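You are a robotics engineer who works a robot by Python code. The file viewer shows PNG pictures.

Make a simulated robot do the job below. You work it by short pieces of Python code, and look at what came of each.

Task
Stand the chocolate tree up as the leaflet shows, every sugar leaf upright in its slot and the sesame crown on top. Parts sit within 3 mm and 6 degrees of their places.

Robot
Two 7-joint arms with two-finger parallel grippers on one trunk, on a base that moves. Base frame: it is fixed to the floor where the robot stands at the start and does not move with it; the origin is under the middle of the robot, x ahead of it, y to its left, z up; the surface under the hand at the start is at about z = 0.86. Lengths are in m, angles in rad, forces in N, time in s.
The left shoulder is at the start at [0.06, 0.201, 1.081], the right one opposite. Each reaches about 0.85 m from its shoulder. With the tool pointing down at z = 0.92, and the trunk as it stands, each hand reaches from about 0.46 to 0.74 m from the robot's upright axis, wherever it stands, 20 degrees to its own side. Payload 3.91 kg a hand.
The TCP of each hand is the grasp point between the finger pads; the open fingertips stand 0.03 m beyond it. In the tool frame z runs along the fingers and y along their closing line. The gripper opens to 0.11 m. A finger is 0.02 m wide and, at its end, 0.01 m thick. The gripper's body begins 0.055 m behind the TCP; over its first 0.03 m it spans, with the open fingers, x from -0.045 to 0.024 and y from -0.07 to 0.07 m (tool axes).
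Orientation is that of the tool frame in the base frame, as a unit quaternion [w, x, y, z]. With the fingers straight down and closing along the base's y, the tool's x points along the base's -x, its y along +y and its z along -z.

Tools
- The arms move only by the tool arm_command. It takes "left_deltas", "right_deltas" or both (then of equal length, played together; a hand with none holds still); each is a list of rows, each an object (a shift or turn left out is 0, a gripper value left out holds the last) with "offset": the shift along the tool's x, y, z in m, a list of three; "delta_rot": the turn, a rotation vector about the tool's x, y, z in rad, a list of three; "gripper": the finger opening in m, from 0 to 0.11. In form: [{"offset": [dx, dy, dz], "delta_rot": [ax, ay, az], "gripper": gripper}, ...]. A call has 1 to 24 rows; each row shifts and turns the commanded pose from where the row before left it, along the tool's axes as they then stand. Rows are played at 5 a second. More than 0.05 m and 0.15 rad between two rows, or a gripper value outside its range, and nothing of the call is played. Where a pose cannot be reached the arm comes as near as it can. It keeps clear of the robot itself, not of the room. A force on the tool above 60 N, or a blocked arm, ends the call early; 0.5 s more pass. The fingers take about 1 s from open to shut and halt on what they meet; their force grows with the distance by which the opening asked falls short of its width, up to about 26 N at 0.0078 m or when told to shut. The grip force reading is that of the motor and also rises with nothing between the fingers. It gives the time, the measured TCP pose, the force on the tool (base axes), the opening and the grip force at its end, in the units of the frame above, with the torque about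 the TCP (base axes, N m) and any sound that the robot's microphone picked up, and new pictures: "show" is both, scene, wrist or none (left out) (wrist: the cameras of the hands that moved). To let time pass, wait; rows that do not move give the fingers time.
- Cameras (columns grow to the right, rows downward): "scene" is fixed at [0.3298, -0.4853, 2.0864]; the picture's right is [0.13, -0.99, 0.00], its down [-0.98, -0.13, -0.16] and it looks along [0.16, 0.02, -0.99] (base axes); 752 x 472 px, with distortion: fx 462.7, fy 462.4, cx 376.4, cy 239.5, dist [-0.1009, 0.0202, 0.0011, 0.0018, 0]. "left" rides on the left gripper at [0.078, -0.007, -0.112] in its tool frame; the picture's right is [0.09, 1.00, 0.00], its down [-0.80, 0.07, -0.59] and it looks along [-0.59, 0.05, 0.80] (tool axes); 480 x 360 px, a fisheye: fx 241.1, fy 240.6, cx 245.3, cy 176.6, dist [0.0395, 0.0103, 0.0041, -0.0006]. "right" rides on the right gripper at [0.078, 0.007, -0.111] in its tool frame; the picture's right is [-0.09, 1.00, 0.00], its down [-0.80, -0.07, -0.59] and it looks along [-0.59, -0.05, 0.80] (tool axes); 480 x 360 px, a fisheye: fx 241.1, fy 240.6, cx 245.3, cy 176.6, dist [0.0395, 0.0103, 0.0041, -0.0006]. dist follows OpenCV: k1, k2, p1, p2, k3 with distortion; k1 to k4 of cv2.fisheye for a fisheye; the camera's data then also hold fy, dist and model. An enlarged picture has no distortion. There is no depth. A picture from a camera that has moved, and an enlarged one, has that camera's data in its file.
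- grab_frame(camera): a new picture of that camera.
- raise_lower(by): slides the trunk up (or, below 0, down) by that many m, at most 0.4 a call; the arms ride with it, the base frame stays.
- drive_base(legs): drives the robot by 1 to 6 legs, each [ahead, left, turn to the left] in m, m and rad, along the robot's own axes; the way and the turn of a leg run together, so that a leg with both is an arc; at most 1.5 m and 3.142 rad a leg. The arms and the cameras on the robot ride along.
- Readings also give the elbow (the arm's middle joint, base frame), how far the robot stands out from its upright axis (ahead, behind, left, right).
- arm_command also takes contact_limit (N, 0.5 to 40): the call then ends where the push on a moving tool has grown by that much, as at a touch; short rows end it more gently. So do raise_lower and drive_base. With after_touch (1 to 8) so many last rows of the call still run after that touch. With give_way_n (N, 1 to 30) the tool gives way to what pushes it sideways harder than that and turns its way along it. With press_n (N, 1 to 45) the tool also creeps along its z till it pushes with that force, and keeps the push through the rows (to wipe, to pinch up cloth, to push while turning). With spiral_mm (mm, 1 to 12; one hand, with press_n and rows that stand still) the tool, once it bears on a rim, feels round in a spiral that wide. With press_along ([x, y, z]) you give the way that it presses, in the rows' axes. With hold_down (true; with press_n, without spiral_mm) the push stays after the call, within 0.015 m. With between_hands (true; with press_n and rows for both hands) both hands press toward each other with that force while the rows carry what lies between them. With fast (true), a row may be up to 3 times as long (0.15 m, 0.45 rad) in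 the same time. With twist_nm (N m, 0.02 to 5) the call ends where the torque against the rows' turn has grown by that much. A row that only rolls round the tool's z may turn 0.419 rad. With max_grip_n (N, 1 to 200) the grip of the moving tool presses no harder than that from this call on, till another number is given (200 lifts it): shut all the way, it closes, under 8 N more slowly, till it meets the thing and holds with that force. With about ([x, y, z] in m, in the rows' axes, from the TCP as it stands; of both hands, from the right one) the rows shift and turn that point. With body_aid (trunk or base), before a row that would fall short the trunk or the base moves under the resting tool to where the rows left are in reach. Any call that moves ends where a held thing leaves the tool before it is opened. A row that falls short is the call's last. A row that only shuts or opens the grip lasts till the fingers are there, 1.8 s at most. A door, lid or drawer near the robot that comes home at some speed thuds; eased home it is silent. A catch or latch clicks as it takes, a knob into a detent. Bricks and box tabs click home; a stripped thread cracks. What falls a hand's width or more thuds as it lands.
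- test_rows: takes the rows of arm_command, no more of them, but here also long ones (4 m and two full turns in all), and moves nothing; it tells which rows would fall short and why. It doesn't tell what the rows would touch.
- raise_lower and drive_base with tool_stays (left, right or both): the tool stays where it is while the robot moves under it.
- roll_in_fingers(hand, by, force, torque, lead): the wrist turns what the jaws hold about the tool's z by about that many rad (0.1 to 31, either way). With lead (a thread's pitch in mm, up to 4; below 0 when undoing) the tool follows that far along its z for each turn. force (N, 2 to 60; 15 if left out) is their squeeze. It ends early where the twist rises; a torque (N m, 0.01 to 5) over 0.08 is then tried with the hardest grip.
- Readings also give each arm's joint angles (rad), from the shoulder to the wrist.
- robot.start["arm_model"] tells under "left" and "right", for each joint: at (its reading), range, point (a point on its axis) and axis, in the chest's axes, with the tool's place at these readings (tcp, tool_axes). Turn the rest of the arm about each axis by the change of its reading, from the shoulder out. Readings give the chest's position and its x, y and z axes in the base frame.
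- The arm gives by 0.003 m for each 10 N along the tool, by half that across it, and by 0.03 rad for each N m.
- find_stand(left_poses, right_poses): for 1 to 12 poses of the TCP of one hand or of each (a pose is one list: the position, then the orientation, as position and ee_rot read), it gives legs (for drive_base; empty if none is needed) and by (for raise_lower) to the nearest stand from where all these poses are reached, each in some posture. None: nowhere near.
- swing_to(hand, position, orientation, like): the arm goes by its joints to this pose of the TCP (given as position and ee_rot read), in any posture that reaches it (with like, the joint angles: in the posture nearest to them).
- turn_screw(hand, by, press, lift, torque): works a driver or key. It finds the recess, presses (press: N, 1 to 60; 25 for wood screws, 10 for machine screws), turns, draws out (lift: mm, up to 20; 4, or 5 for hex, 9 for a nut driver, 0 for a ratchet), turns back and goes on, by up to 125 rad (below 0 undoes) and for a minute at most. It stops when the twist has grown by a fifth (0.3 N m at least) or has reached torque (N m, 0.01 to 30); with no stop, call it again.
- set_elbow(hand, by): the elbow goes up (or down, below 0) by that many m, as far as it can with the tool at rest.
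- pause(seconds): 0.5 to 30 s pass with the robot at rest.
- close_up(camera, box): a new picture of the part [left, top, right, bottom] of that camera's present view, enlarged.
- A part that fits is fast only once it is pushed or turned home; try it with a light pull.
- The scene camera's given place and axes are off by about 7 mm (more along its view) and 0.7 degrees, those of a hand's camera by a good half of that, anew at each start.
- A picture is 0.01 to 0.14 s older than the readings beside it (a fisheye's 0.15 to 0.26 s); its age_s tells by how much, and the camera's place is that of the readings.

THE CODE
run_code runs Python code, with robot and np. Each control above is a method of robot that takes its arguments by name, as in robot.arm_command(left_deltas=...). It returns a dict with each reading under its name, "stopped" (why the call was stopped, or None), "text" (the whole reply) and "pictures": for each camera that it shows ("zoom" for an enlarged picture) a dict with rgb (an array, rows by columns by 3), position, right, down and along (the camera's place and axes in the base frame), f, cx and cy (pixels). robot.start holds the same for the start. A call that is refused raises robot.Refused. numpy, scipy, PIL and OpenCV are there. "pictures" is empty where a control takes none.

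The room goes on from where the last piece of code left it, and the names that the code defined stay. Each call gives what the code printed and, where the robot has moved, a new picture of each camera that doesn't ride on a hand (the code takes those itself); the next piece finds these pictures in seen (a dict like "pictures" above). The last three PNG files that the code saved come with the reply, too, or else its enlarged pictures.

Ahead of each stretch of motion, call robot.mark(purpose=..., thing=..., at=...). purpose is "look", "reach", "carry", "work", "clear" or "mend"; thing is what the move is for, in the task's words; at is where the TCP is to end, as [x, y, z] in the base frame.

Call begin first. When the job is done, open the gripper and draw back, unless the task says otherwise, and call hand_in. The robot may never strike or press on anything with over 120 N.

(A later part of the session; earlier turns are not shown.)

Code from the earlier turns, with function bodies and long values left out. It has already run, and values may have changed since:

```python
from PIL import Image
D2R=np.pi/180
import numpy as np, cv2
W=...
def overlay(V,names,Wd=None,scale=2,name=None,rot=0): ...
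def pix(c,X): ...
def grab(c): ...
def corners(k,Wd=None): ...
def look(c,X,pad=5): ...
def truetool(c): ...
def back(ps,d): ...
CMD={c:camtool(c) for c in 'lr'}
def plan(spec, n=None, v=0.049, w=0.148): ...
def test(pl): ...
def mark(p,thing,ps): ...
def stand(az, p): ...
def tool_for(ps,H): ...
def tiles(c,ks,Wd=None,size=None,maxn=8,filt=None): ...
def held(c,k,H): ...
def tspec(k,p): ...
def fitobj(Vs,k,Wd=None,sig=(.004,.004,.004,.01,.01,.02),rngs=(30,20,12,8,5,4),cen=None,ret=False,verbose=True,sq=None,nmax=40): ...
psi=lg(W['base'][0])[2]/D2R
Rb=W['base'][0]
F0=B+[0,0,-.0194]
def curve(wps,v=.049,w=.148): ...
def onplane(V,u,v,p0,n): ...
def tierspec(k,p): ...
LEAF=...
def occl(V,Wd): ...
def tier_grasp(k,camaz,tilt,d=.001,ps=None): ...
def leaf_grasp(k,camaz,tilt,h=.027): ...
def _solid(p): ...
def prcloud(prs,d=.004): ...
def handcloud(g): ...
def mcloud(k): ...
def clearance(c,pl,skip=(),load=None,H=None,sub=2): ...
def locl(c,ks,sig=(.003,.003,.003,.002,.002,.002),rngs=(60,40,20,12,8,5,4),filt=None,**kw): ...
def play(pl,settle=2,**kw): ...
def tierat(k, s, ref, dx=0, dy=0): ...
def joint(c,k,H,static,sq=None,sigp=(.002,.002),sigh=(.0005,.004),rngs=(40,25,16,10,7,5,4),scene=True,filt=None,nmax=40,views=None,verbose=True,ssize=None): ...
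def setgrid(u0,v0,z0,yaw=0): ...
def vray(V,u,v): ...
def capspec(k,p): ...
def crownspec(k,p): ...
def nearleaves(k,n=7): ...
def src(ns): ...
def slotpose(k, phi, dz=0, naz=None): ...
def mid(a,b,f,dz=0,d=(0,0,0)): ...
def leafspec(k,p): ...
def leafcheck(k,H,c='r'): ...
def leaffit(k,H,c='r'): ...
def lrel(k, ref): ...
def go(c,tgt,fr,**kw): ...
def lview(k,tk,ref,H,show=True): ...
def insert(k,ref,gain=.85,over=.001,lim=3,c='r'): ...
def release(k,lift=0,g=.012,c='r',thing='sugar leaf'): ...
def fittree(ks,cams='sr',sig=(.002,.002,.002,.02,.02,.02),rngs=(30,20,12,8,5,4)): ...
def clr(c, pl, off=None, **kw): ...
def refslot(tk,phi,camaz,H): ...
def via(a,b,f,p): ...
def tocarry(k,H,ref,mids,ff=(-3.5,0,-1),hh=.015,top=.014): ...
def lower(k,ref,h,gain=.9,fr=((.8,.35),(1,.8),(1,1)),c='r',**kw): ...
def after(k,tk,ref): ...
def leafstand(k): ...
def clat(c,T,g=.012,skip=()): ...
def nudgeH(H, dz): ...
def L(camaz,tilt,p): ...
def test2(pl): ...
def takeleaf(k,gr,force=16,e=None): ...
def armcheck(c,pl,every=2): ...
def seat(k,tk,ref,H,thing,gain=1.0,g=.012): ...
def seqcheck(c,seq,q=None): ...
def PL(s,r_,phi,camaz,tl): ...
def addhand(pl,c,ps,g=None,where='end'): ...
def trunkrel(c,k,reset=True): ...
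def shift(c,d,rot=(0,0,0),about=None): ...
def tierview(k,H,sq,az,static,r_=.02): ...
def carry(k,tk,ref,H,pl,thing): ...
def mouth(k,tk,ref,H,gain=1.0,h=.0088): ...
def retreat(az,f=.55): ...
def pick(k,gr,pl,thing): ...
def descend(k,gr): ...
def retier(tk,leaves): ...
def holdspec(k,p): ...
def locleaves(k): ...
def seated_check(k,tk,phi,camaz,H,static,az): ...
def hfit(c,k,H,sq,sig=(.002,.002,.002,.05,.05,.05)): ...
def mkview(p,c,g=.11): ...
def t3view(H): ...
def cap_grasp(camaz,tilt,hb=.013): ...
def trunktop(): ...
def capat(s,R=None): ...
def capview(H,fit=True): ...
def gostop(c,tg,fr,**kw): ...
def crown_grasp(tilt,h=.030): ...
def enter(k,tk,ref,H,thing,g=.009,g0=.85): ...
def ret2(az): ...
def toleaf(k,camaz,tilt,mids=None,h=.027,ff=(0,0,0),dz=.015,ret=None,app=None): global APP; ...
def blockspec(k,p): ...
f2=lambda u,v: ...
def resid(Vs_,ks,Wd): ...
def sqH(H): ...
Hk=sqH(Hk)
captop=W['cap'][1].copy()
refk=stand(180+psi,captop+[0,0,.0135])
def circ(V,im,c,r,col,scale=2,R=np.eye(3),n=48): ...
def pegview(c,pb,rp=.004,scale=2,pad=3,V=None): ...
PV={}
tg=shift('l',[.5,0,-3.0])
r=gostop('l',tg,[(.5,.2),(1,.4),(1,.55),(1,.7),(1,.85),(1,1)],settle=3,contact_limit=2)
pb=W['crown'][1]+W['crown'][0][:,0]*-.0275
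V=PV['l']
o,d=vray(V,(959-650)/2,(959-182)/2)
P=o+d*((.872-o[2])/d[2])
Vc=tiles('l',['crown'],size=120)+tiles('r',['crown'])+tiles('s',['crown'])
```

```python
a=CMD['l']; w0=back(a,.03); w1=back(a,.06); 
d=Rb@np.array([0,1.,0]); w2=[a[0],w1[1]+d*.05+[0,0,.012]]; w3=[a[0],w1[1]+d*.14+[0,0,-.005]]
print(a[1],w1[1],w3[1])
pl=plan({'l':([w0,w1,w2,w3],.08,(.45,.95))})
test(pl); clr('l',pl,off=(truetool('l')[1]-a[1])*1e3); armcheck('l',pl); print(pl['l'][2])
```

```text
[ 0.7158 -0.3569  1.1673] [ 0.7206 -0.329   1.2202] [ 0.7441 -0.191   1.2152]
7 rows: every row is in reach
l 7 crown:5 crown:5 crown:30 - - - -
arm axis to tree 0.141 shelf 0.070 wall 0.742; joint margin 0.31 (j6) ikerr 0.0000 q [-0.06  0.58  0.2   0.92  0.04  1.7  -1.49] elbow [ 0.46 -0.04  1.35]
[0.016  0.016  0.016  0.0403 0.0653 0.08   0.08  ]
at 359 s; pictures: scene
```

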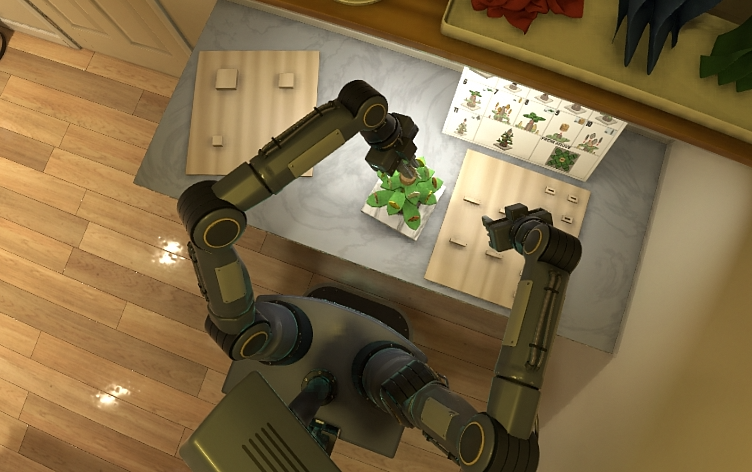

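```python
w3=[a[0],np.array([.728,-.185,1.20])]
pl=plan({'l':([w0,w1,w2,w3],.08,(.45,.95))},v=.036)
clr('l',pl,off=(truetool('l')[1]-a[1])*1e3); armcheck('l',pl)
mark('clear','sesame crown',w3)
r=play(pl,settle=4)
for c in 'lrs': grab(c)
ALL=['base','dark','light','t1','t2','t3','cap','crown']+[x+str(i) for x in 'ryw' for i in range(1,5)]
X=np.vstack([corners(k) for k in ALL])
for c in 'lrs':
    PV[c]=look(c,X,pad=6); im=cv2.resize(PV[c]['rgb'],None,fx=2,fy=2,interpolation=cv2.INTER_CUBIC); Image.fromarray(np.ascontiguousarray(np.rot90(im,2 if c!='s' else 0))).save('p'+c+'.png')
print(LEAF)
```

```text
l 10 crown:5 crown:5 crown:6 crown:29 crown:58 - - - - -
arm axis to tree 0.134 shelf 0.085 wall 0.739; joint margin 0.36 (j6) ikerr 0.0000 q [-0.03  0.52  0.2   1.06  0.05  1.62 -1.51] elbow [ 0.44 -0.03  1.36]
left t 361.8 err [-4.59  0.49 -0.95 -0.34 -0.18  0.12] F [-0.4, 0.0, 0.4] M [-0.01, -0.03, 0.01] g 0.0795 0.1 q [-0.02  0.5   0.21  1.08  0.05  1.61 -1.52] cz 1.0808
{'w1': (0, 0), 'r1': (0, 1), 'y1': (1, 0), 'w2': (1, 1), 'r2': (2, 0), 'r3': (2, 1), 'y2': (3, 0), 'w3': (3, 1), 'r4': (4, 0), 'y3': (4, 1), 'w4': (5, 0), 'y4': (5, 1)}
at 362 s; pictures: scene, pl.png, pr.png, ps.png
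```

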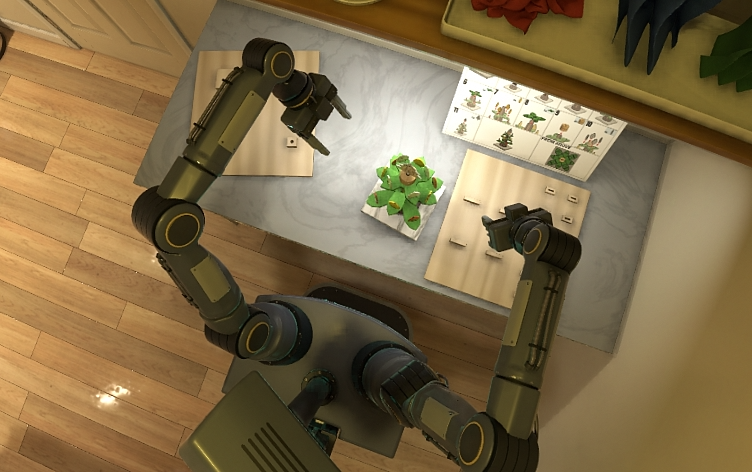

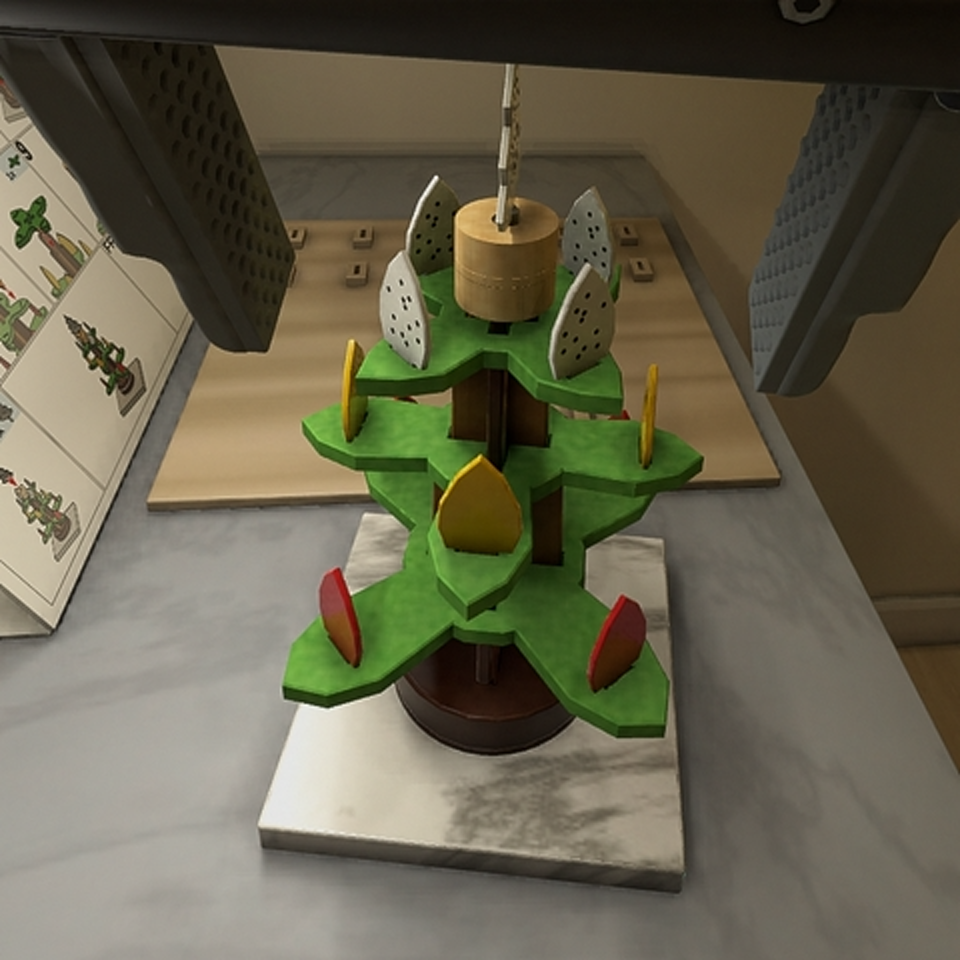

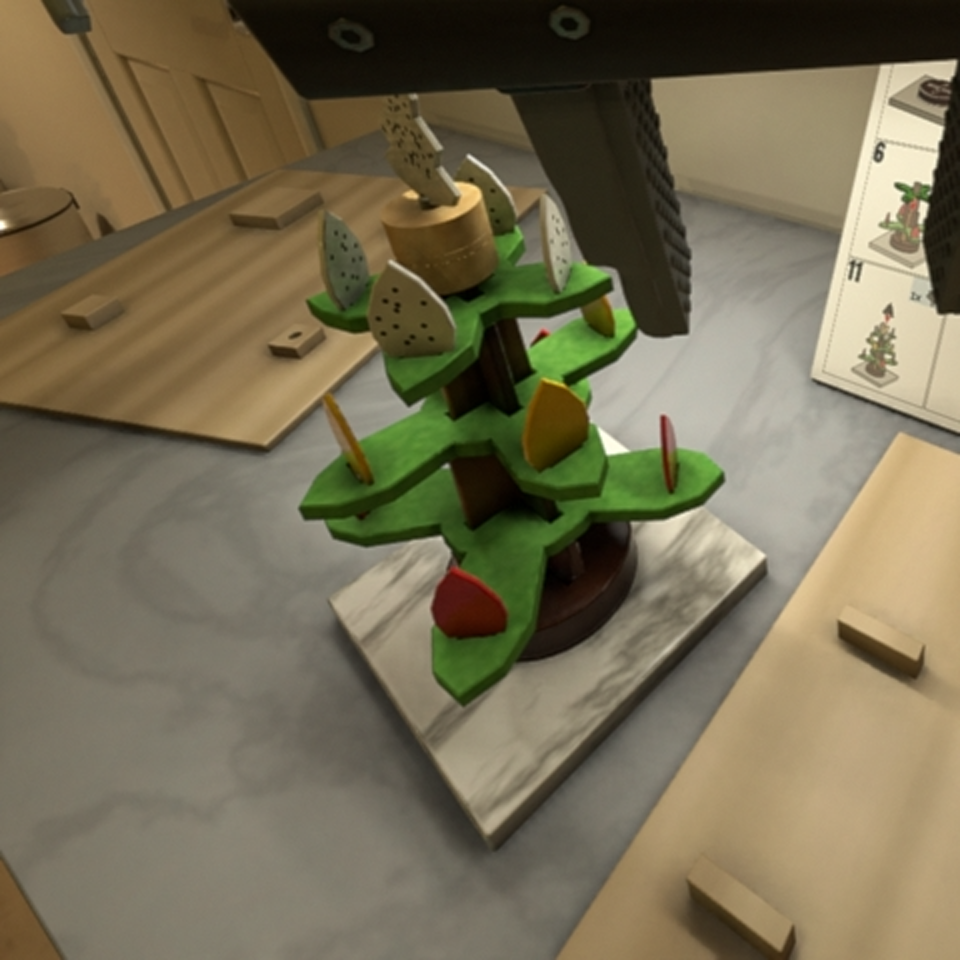

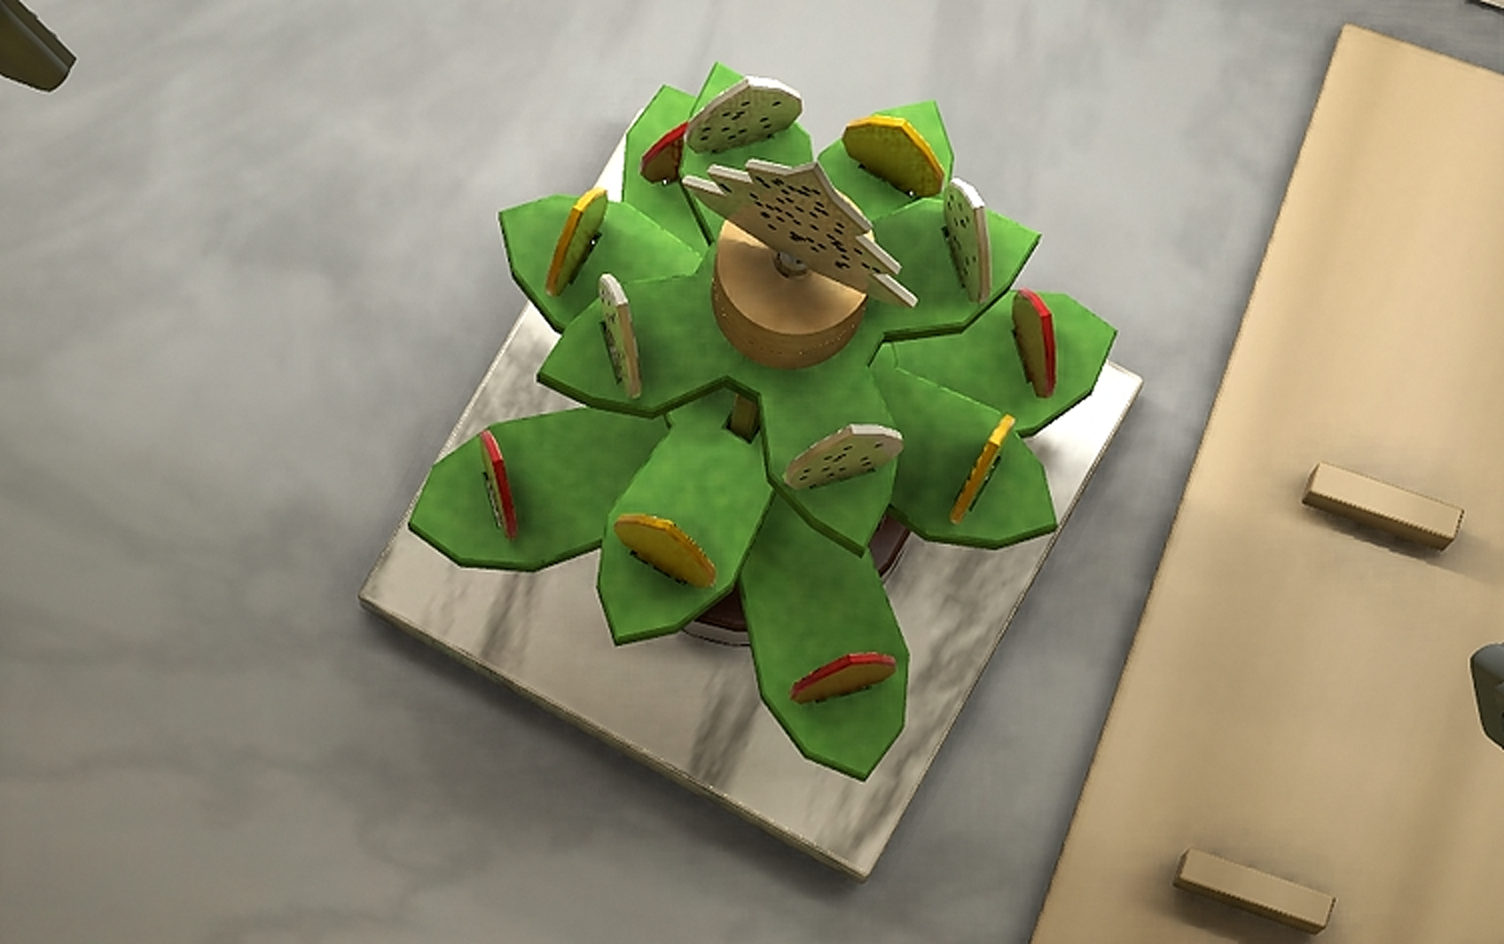

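```python
Vtl=locl('l',['base','t1','t2','t3']); Vtr=locl('r',['base','t1','t2','t3'])
import io,contextlib
for k in ['t1','t2','t3']+[x+str(i) for x in 'ryw' for i in range(1,5)]+['crown']:
    Vs=sum([tiles(c,[k]) for c in 'slr'],[])
    W[k]=fitobj(Vs,k,sig=(.002,.002,.002,.05,.05,.05),rngs=(30,20,12,8,5,4))
print()
for k in ['t1','t2','t3']:
    R,p=W[k]; n=R[:,2]; yaw=(np.degrees(np.arctan2(R[1,0],R[0,0]))-psi+22.5)%45-22.5
    print(k,'off',(Rb.T@(p-F0)*1e3).round(1),'tilt %.2f yaw %.2f'%(np.degrees(np.arccos(abs(n[2]))),yaw))
for k in [x+str(i) for x in 'ryw' for i in range(1,5)]+['crown']:
    R,p=W[k]; d=Rb.T@(p-F0)*1e3; az=np.degrees(np.arctan2(d[1],d[0])); a0=45*np.round(az/45); r_=np.hypot(d[0],d[1])
    yaw=(np.degrees(np.arctan2(R[1,2],R[0,2]))-psi+22.5)%45-22.5
    print(k,'az %4d r %.1f side %.1f s %.1f tilt %.2f yaw %.2f'%(a0,r_,r_*np.sin((az-a0)*D2R),d[2],np.degrees(np.arccos(abs(R[2,0]))),yaw))
X=W['hr4'][1]+np.array([[.04,.04,0],[-.08,-.09,0],[.04,-.09,0],[-.08,.04,0]]); Vv=look('l',X,pad=4); Image.fromarray(Vv['rgb']).resize((960,960),Image.BICUBIC).rotate(180).save('hl.png')
X=np.array([W[k][1] for k in ['hr1','hw1','hw2','hy1']]); Vv=look('s',X,pad=10); Image.fromarray(Vv['rgb']).resize((1504,944),Image.BICUBIC).save('hs.png')
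Vv=look('r',X,pad=14); Image.fromarray(Vv['rgb']).resize((960,960),Image.BICUBIC).rotate(180).save('hr.png')
```

```text
loc l n 1007 med 0.54 pn [ 2.09  1.34 -0.77  0.35 -0.58  0.96] sd [0.44 0.5  0.38 1.19 0.87 1.16]
loc r n 1004 med 0.49 pn [ 0.38 -0.94 -0.36  2.42  0.81 -1.43] sd [0.48 0.54 0.39 1.21 0.95 1.21]
t1 {'s': (305, 0.53), 'l': (315, 0.42), 'r': (516, 0.56)} d [ 0.13  0.29 -0.01] [ 0.31 -0.09  0.18] sd [0.05 0.05 0.08] [0.1  0.1  0.04] 
t2 {'s': (221, 0.31), 'l': (381, 0.42), 'r': (361, 0.53)} d [0.11 0.06 0.11] [ 0.05 -0.25  0.01] sd [0.05 0.05 0.06] [0.13 0.08 0.05] 
t3 {'s': (228, 0.31), 'l': (161, 0.45), 'r': (261, 0.4)} d [ 0.29  0.32 -0.04] [ 0.15 -0.01  0.  ] sd [0.05 0.05 0.05] [0.1  0.1  0.05] 
r1 {'s': (10, 0.26), 'l': (50, 0.14), 'r': (9, 0.53)} d [ 0.31  0.12 -0.68] [ 0.47 -0.11 -0.03] sd [0.08 0.18 0.16] [0.56 0.28 0.32] 
r2 {'s': (23, 0.21), 'l': (54, 0.19)} d [ 0.49 -0.41 -1.15] [-0.19  0.06  0.14] sd [0.1  0.11 0.24] [0.37 0.43 0.31] 
r3 {'s': (20, 0.25), 'l': (5, 0.47), 'r': (56, 0.25)} d [ 0.    0.22 -1.05] [-0.32 -0.14  0.49] sd [0.07 0.11 0.16] [0.39 0.22 0.33] 
r4 {'s': (24, 0.16), 'l': (1, 0.82), 'r': (49, 0.18)} d [ 0.11  0.56 -0.9 ] [ 0.78 -0.89  0.17] sd [0.14 0.11 0.27] [0.45 0.58 0.27] 
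y1 {'s': (25, 0.22), 'l': (45, 0.17), 'r': (20, 0.7)} d [ 0.02  0.38 -0.84] [-0.06  0.38 -0.38] sd [0.07 0.11 0.2 ] [0.47 0.18 0.26] 
y2 {'s': (25, 0.31), 'l': (66, 0.26), 'r': (59, 0.3)} d [ 0.59 -0.29  0.8 ] [ 0.26  0.13 -0.37] sd [0.06 0.16 0.29] [0.76 0.22 0.17] 
y3 {'s': (22, 0.27), 'l': (79, 0.21)} d [-0.21 -0.07 -0.81] [-0.22  0.22  1.47] sd [0.08 0.08 0.11] [0.22 0.33 0.35] 
y4 {'s': (31, 0.15), 'r': (78, 0.38)} d [-0.68  0.57 -0.68] [0.26 0.06 1.04] sd [0.09 0.05 0.13] [0.13 0.35 0.3 ] 
w1 {'s': (29, 0.38), 'l': (76, 0.53), 'r': (49, 0.39)} d [ 0.63  0.14 -0.31] [-0.33 -0.08  0.02] sd [0.05 0.07 0.1 ] [0.26 0.19 0.26] 
w2 {'s': (26, 0.52), 'l': (64, 0.44), 'r': (84, 0.57)} d [-0.1   0.53 -0.62] [0.03 0.   0.98] sd [0.05 0.09 0.1 ] [0.29 0.18 0.28] 
w3 {'s': (32, 0.23), 'l': (77, 0.32), 'r': (66, 0.25)} d [ 0.23 -0.15 -0.86] [ 0.48 -0.19 -0.76] sd [0.06 0.07 0.12] [0.25 0.27 0.2 ] 
w4 {'s': (24, 0.67), 'l': (42, 0.33), 'r': (28, 0.51)} d [ 1.23 -0.87 -0.78] [ 1.64 -2.44  5.47] sd [0.09 0.08 0.16] [0.35 0.33 0.27] 
crown {'s': (91, 0.45), 'l': (99, 0.35), 'r': (91, 0.39)} d [ 0.22  0.17 -0.34] [ 0.18  0.   -0.2 ] sd [0.05 0.12 0.13] [0.28 0.11 0.1 ] 

t1 off [ 0.8  0.2 63.6] tilt 0.25 yaw -0.18
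t2 off [  0.4  -0.2 128.7] tilt 0.16 yaw -0.83
t3 off [  0.4  -0.1 188.6] tilt 0.12 yaw 0.17
r1 az   45 r 77.1 side -1.0 s 60.8 tilt 0.40 yaw -0.39
r2 az  135 r 75.1 side -1.1 s 60.6 tilt 0.34 yaw -0.22
r3 az -135 r 75.7 side -0.1 s 60.9 tilt 0.39 yaw 0.13
r4 az  -45 r 76.4 side 0.6 s 60.7 tilt 1.02 yaw -0.19
y1 az    0 r 60.4 side -0.8 s 126.3 tilt 0.30 yaw -1.14
y2 az  180 r 59.7 side -0.3 s 127.7 tilt 0.30 yaw -1.13
y3 az   90 r 59.9 side -0.7 s 126.3 tilt 0.23 yaw 0.71
y4 az  -90 r 60.1 side -1.4 s 126.0 tilt 0.51 yaw 0.20
w1 az   45 r 44.4 side -0.7 s 186.3 tilt 0.44 yaw 0.18
w2 az -135 r 44.0 side 0.1 s 186.3 tilt 0.15 yaw 1.14
w3 az  135 r 43.4 side 0.1 s 185.9 tilt 0.38 yaw -0.60
w4 az  -45 r 46.0 side 1.0 s 186.0 tilt 2.78 yaw 5.62
crown az  135 r 0.6 side 0.1 s 242.6 tilt 0.13 yaw 0.27
at 362 s; pictures: hl.png, hs.png, hr.png
```

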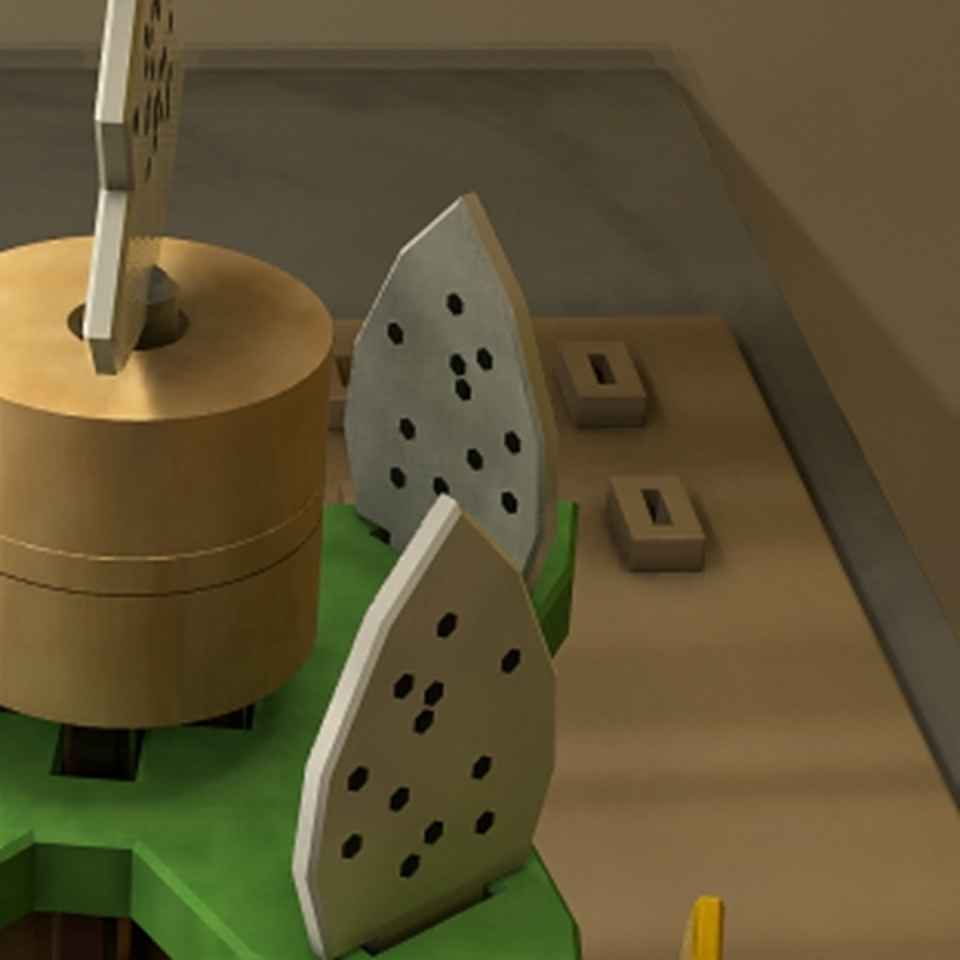

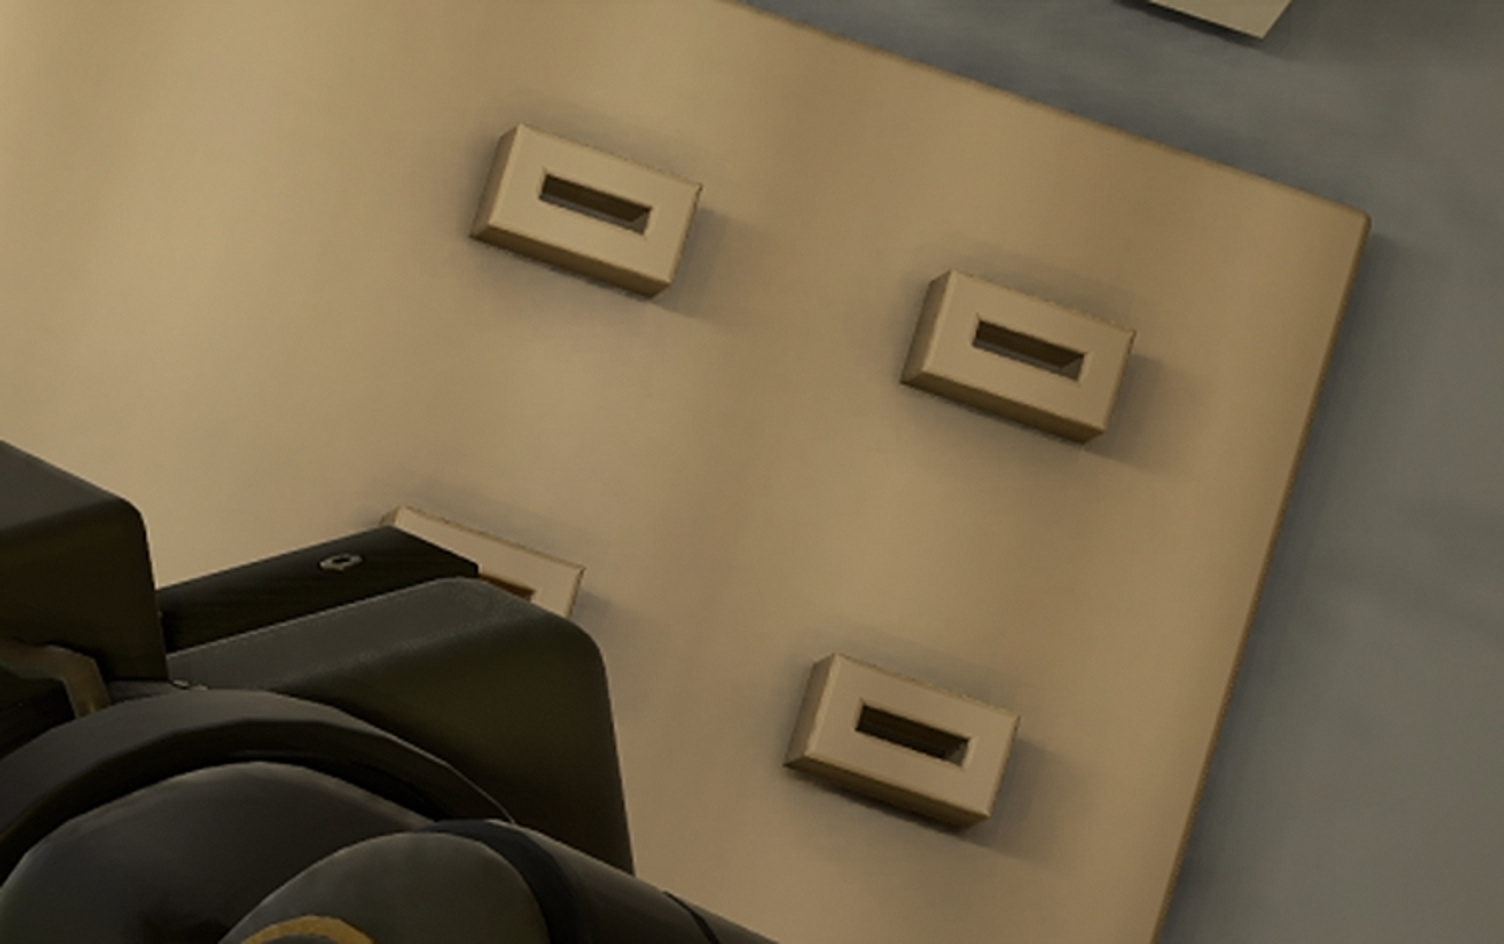

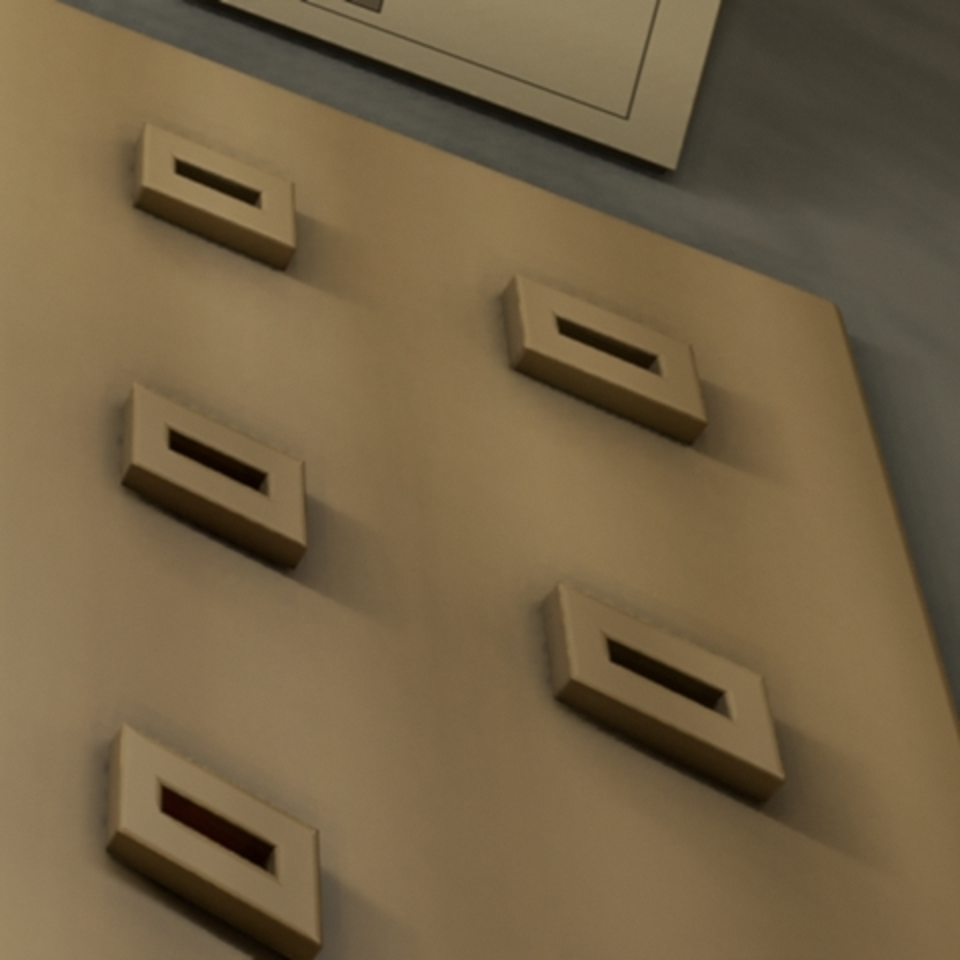

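```python
def leafnom(k,tk,r_,ds=-2.4):
    d=W[k][1]-W[tk][1]; az=np.degrees(np.arctan2(d[1],d[0])); ty=np.degrees(np.arctan2(W[tk][0][1,0],W[tk][0][0,0])); a=ty+90*np.round((az-ty)/90)
    n=W[k][0][:,2]; an=a if n[0]*np.cos(a*D2R)+n[1]*np.sin(a*D2R)>0 else a+180
    return stand(an,W[tk][1]+[r_*np.cos(a*D2R),r_*np.sin(a*D2R),ds/1e3])
Wf=dict(W); Wn=dict(W); Wn['w4']=leafnom('w4','t3',.044); Wn['y2']=leafnom('y2','t2',.060)
print(lrel('w4',Wn['w4']),lrel('y2',Wn['y2']))
VV={}
for c in 'slr':
    V=look(c,corners('w4'),pad=2); VV[c]=V
    a_=overlay(V,['w4'],Wd=Wf,rot=2 if c!='s' else 0); b_=overlay(V,['w4'],Wd=Wn,rot=2 if c!='s' else 0)
    if c=='s': a_=a_[:,280:1224]; b_=b_[:,280:1224]
    Image.fromarray(np.hstack([a_,b_])).save('w'+c+'.png')
```

```text
[ 0.65 -1.56 -0.22 -0.1  -2.78  5.46] [-0.39  0.05  1.44  0.1  -0.28 -0.31]
at 362 s; pictures: ws.png, wl.png, wr.png
```

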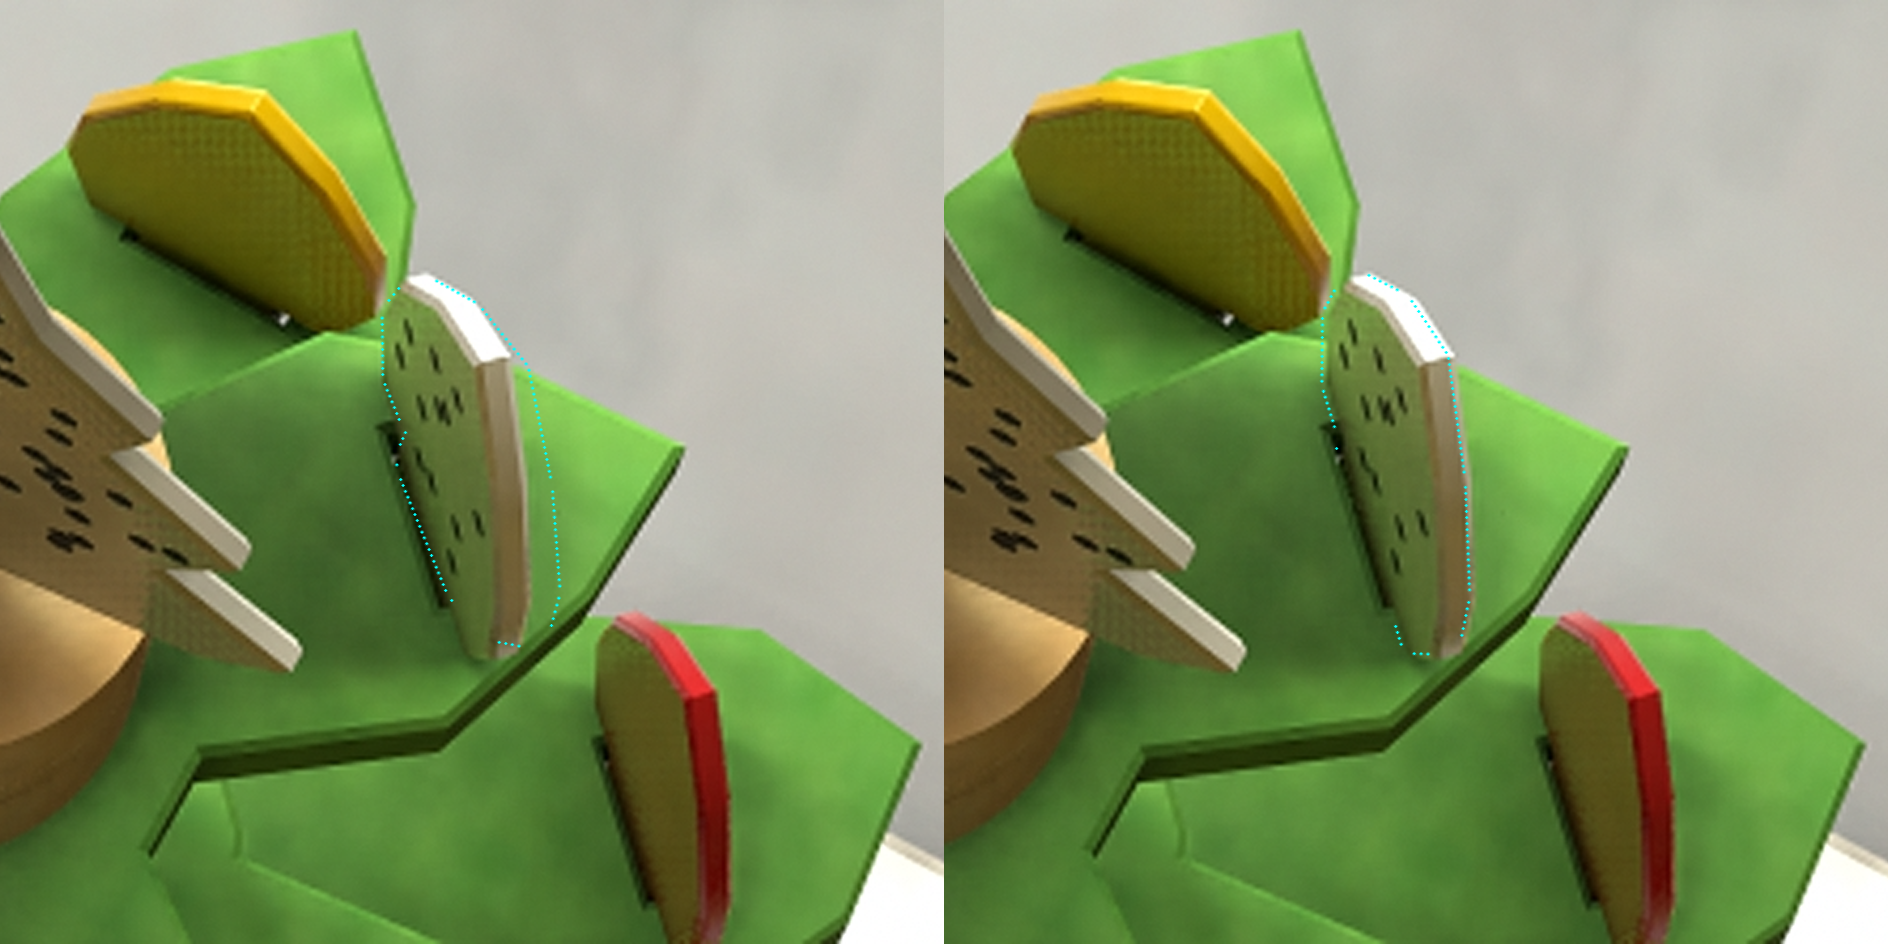

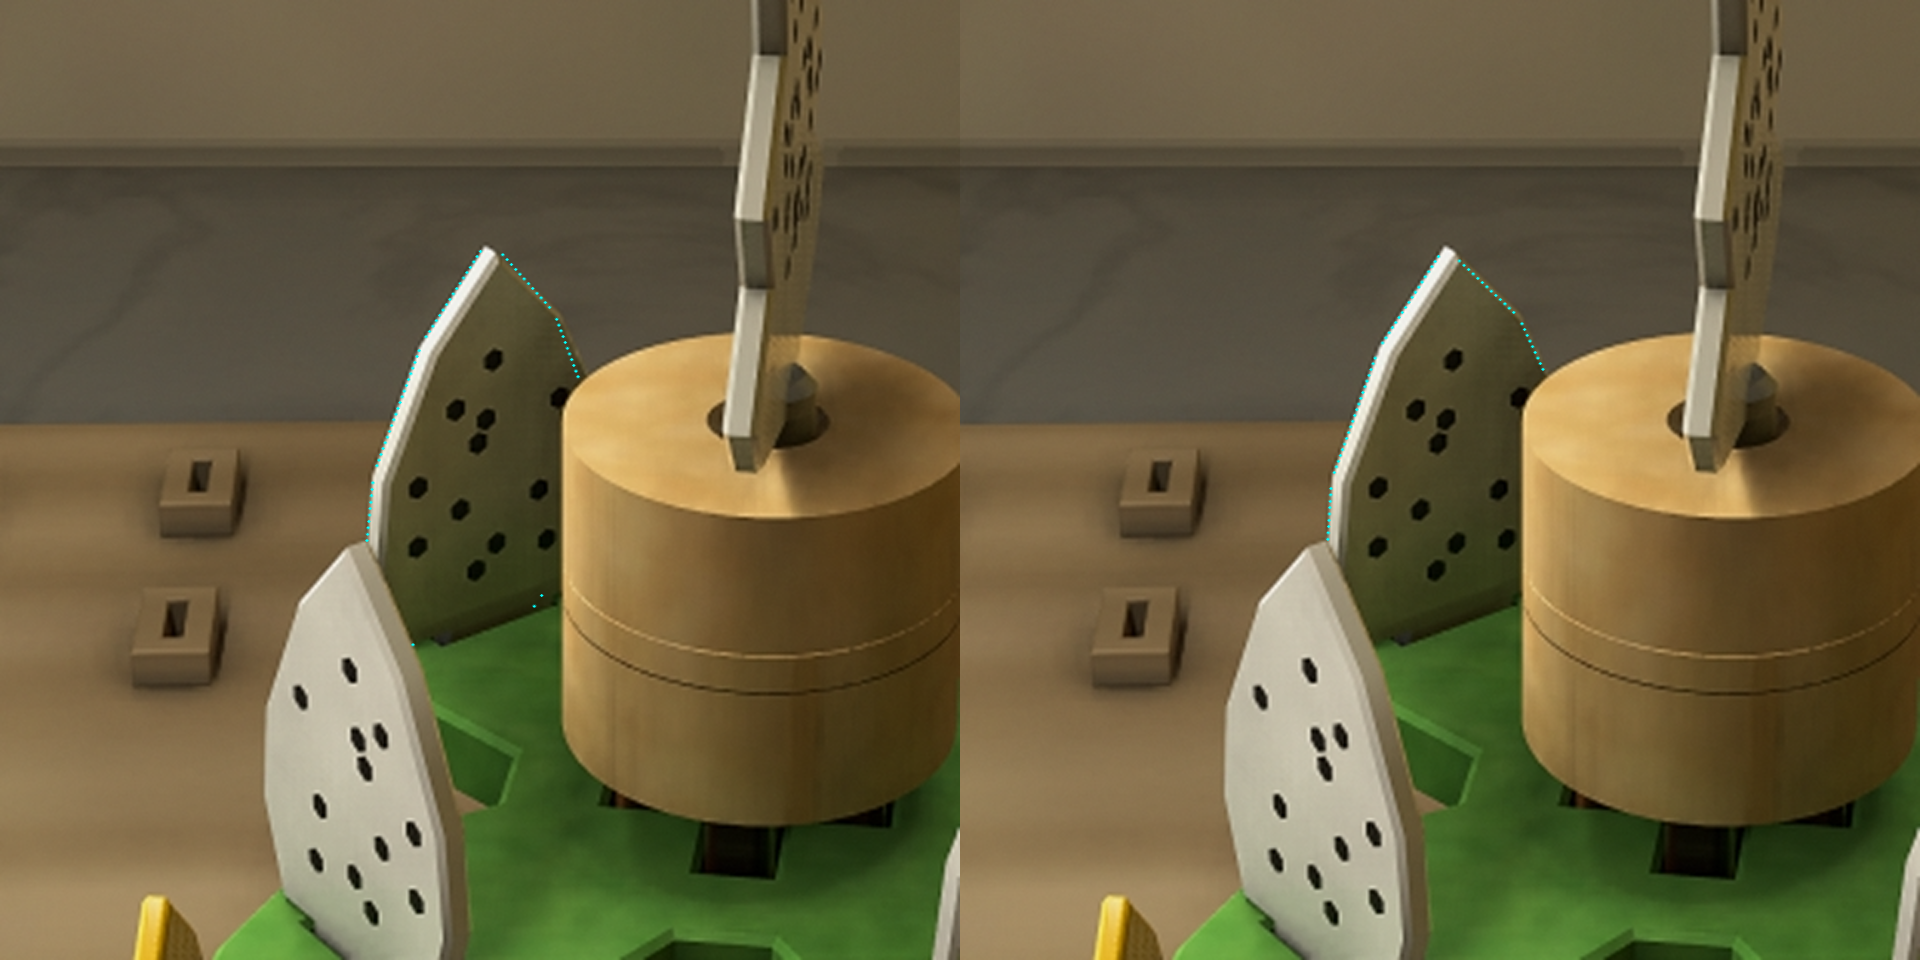

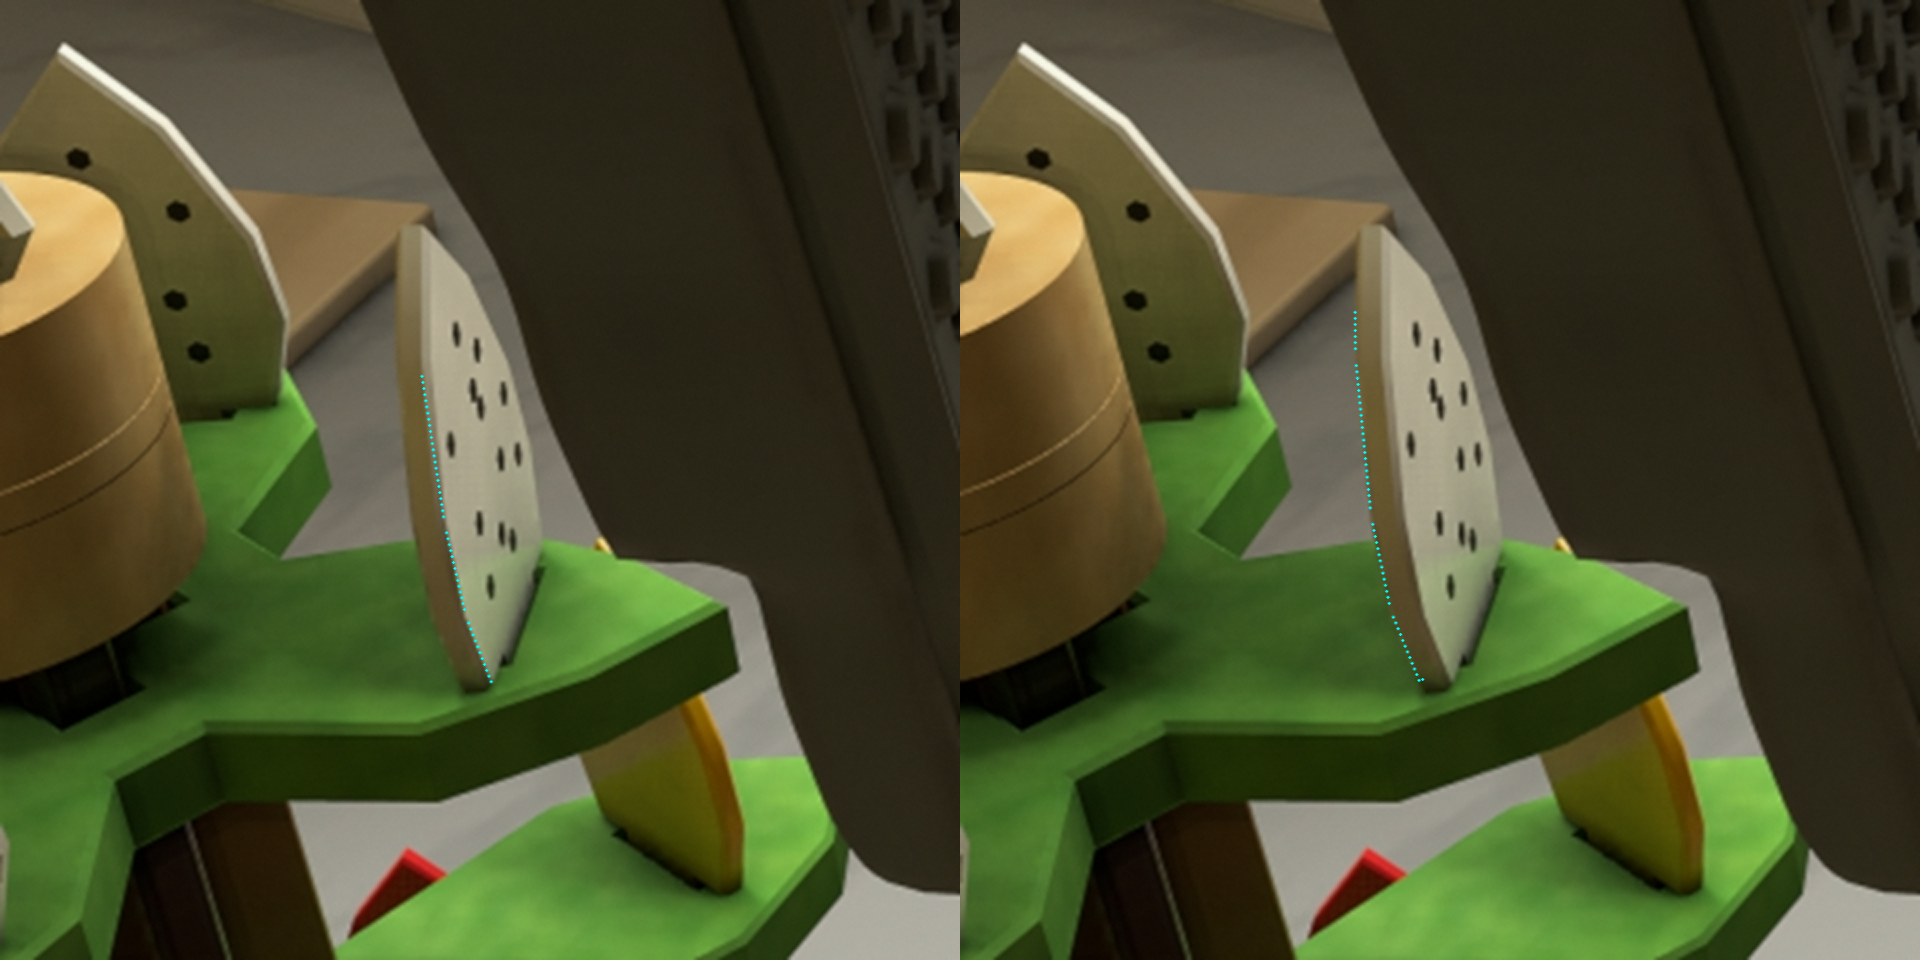

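```python
W['w4']=Wn['w4']; Vs=sum([tiles(c,['w4']) for c in 'slr'],[]); W['w4']=fitobj(Vs,'w4',sig=(.002,.002,.002,.05,.05,.05),rngs=(6,5,4,4)); print(lrel('w4',Wn['w4']))
for c in 'slr':
    V=look(c,corners('y2'),pad=2); VV[c]=V
    a_=overlay(V,['y2'],Wd=Wf,rot=2 if c!='s' else 0); b_=overlay(V,['y2'],Wd=Wn,rot=2 if c!='s' else 0)
    if c=='s': a_=a_[:,280:1224]; b_=b_[:,280:1224]
    Image.fromarray(np.hstack([a_,b_])).save('w'+c+'.png')
```

```text
w4 {'s': (25, 0.2), 'l': (39, 0.16), 'r': (33, 0.2)} d [-0.17 -0.34 -0.19] [-0.83  0.72 -0.68] sd [0.09 0.08 0.13] [0.28 0.34 0.26] 
[-0.55 -0.23 -0.18 -0.26  1.07 -0.68]
at 362 s; pictures: ws.png, wl.png, wr.png
```

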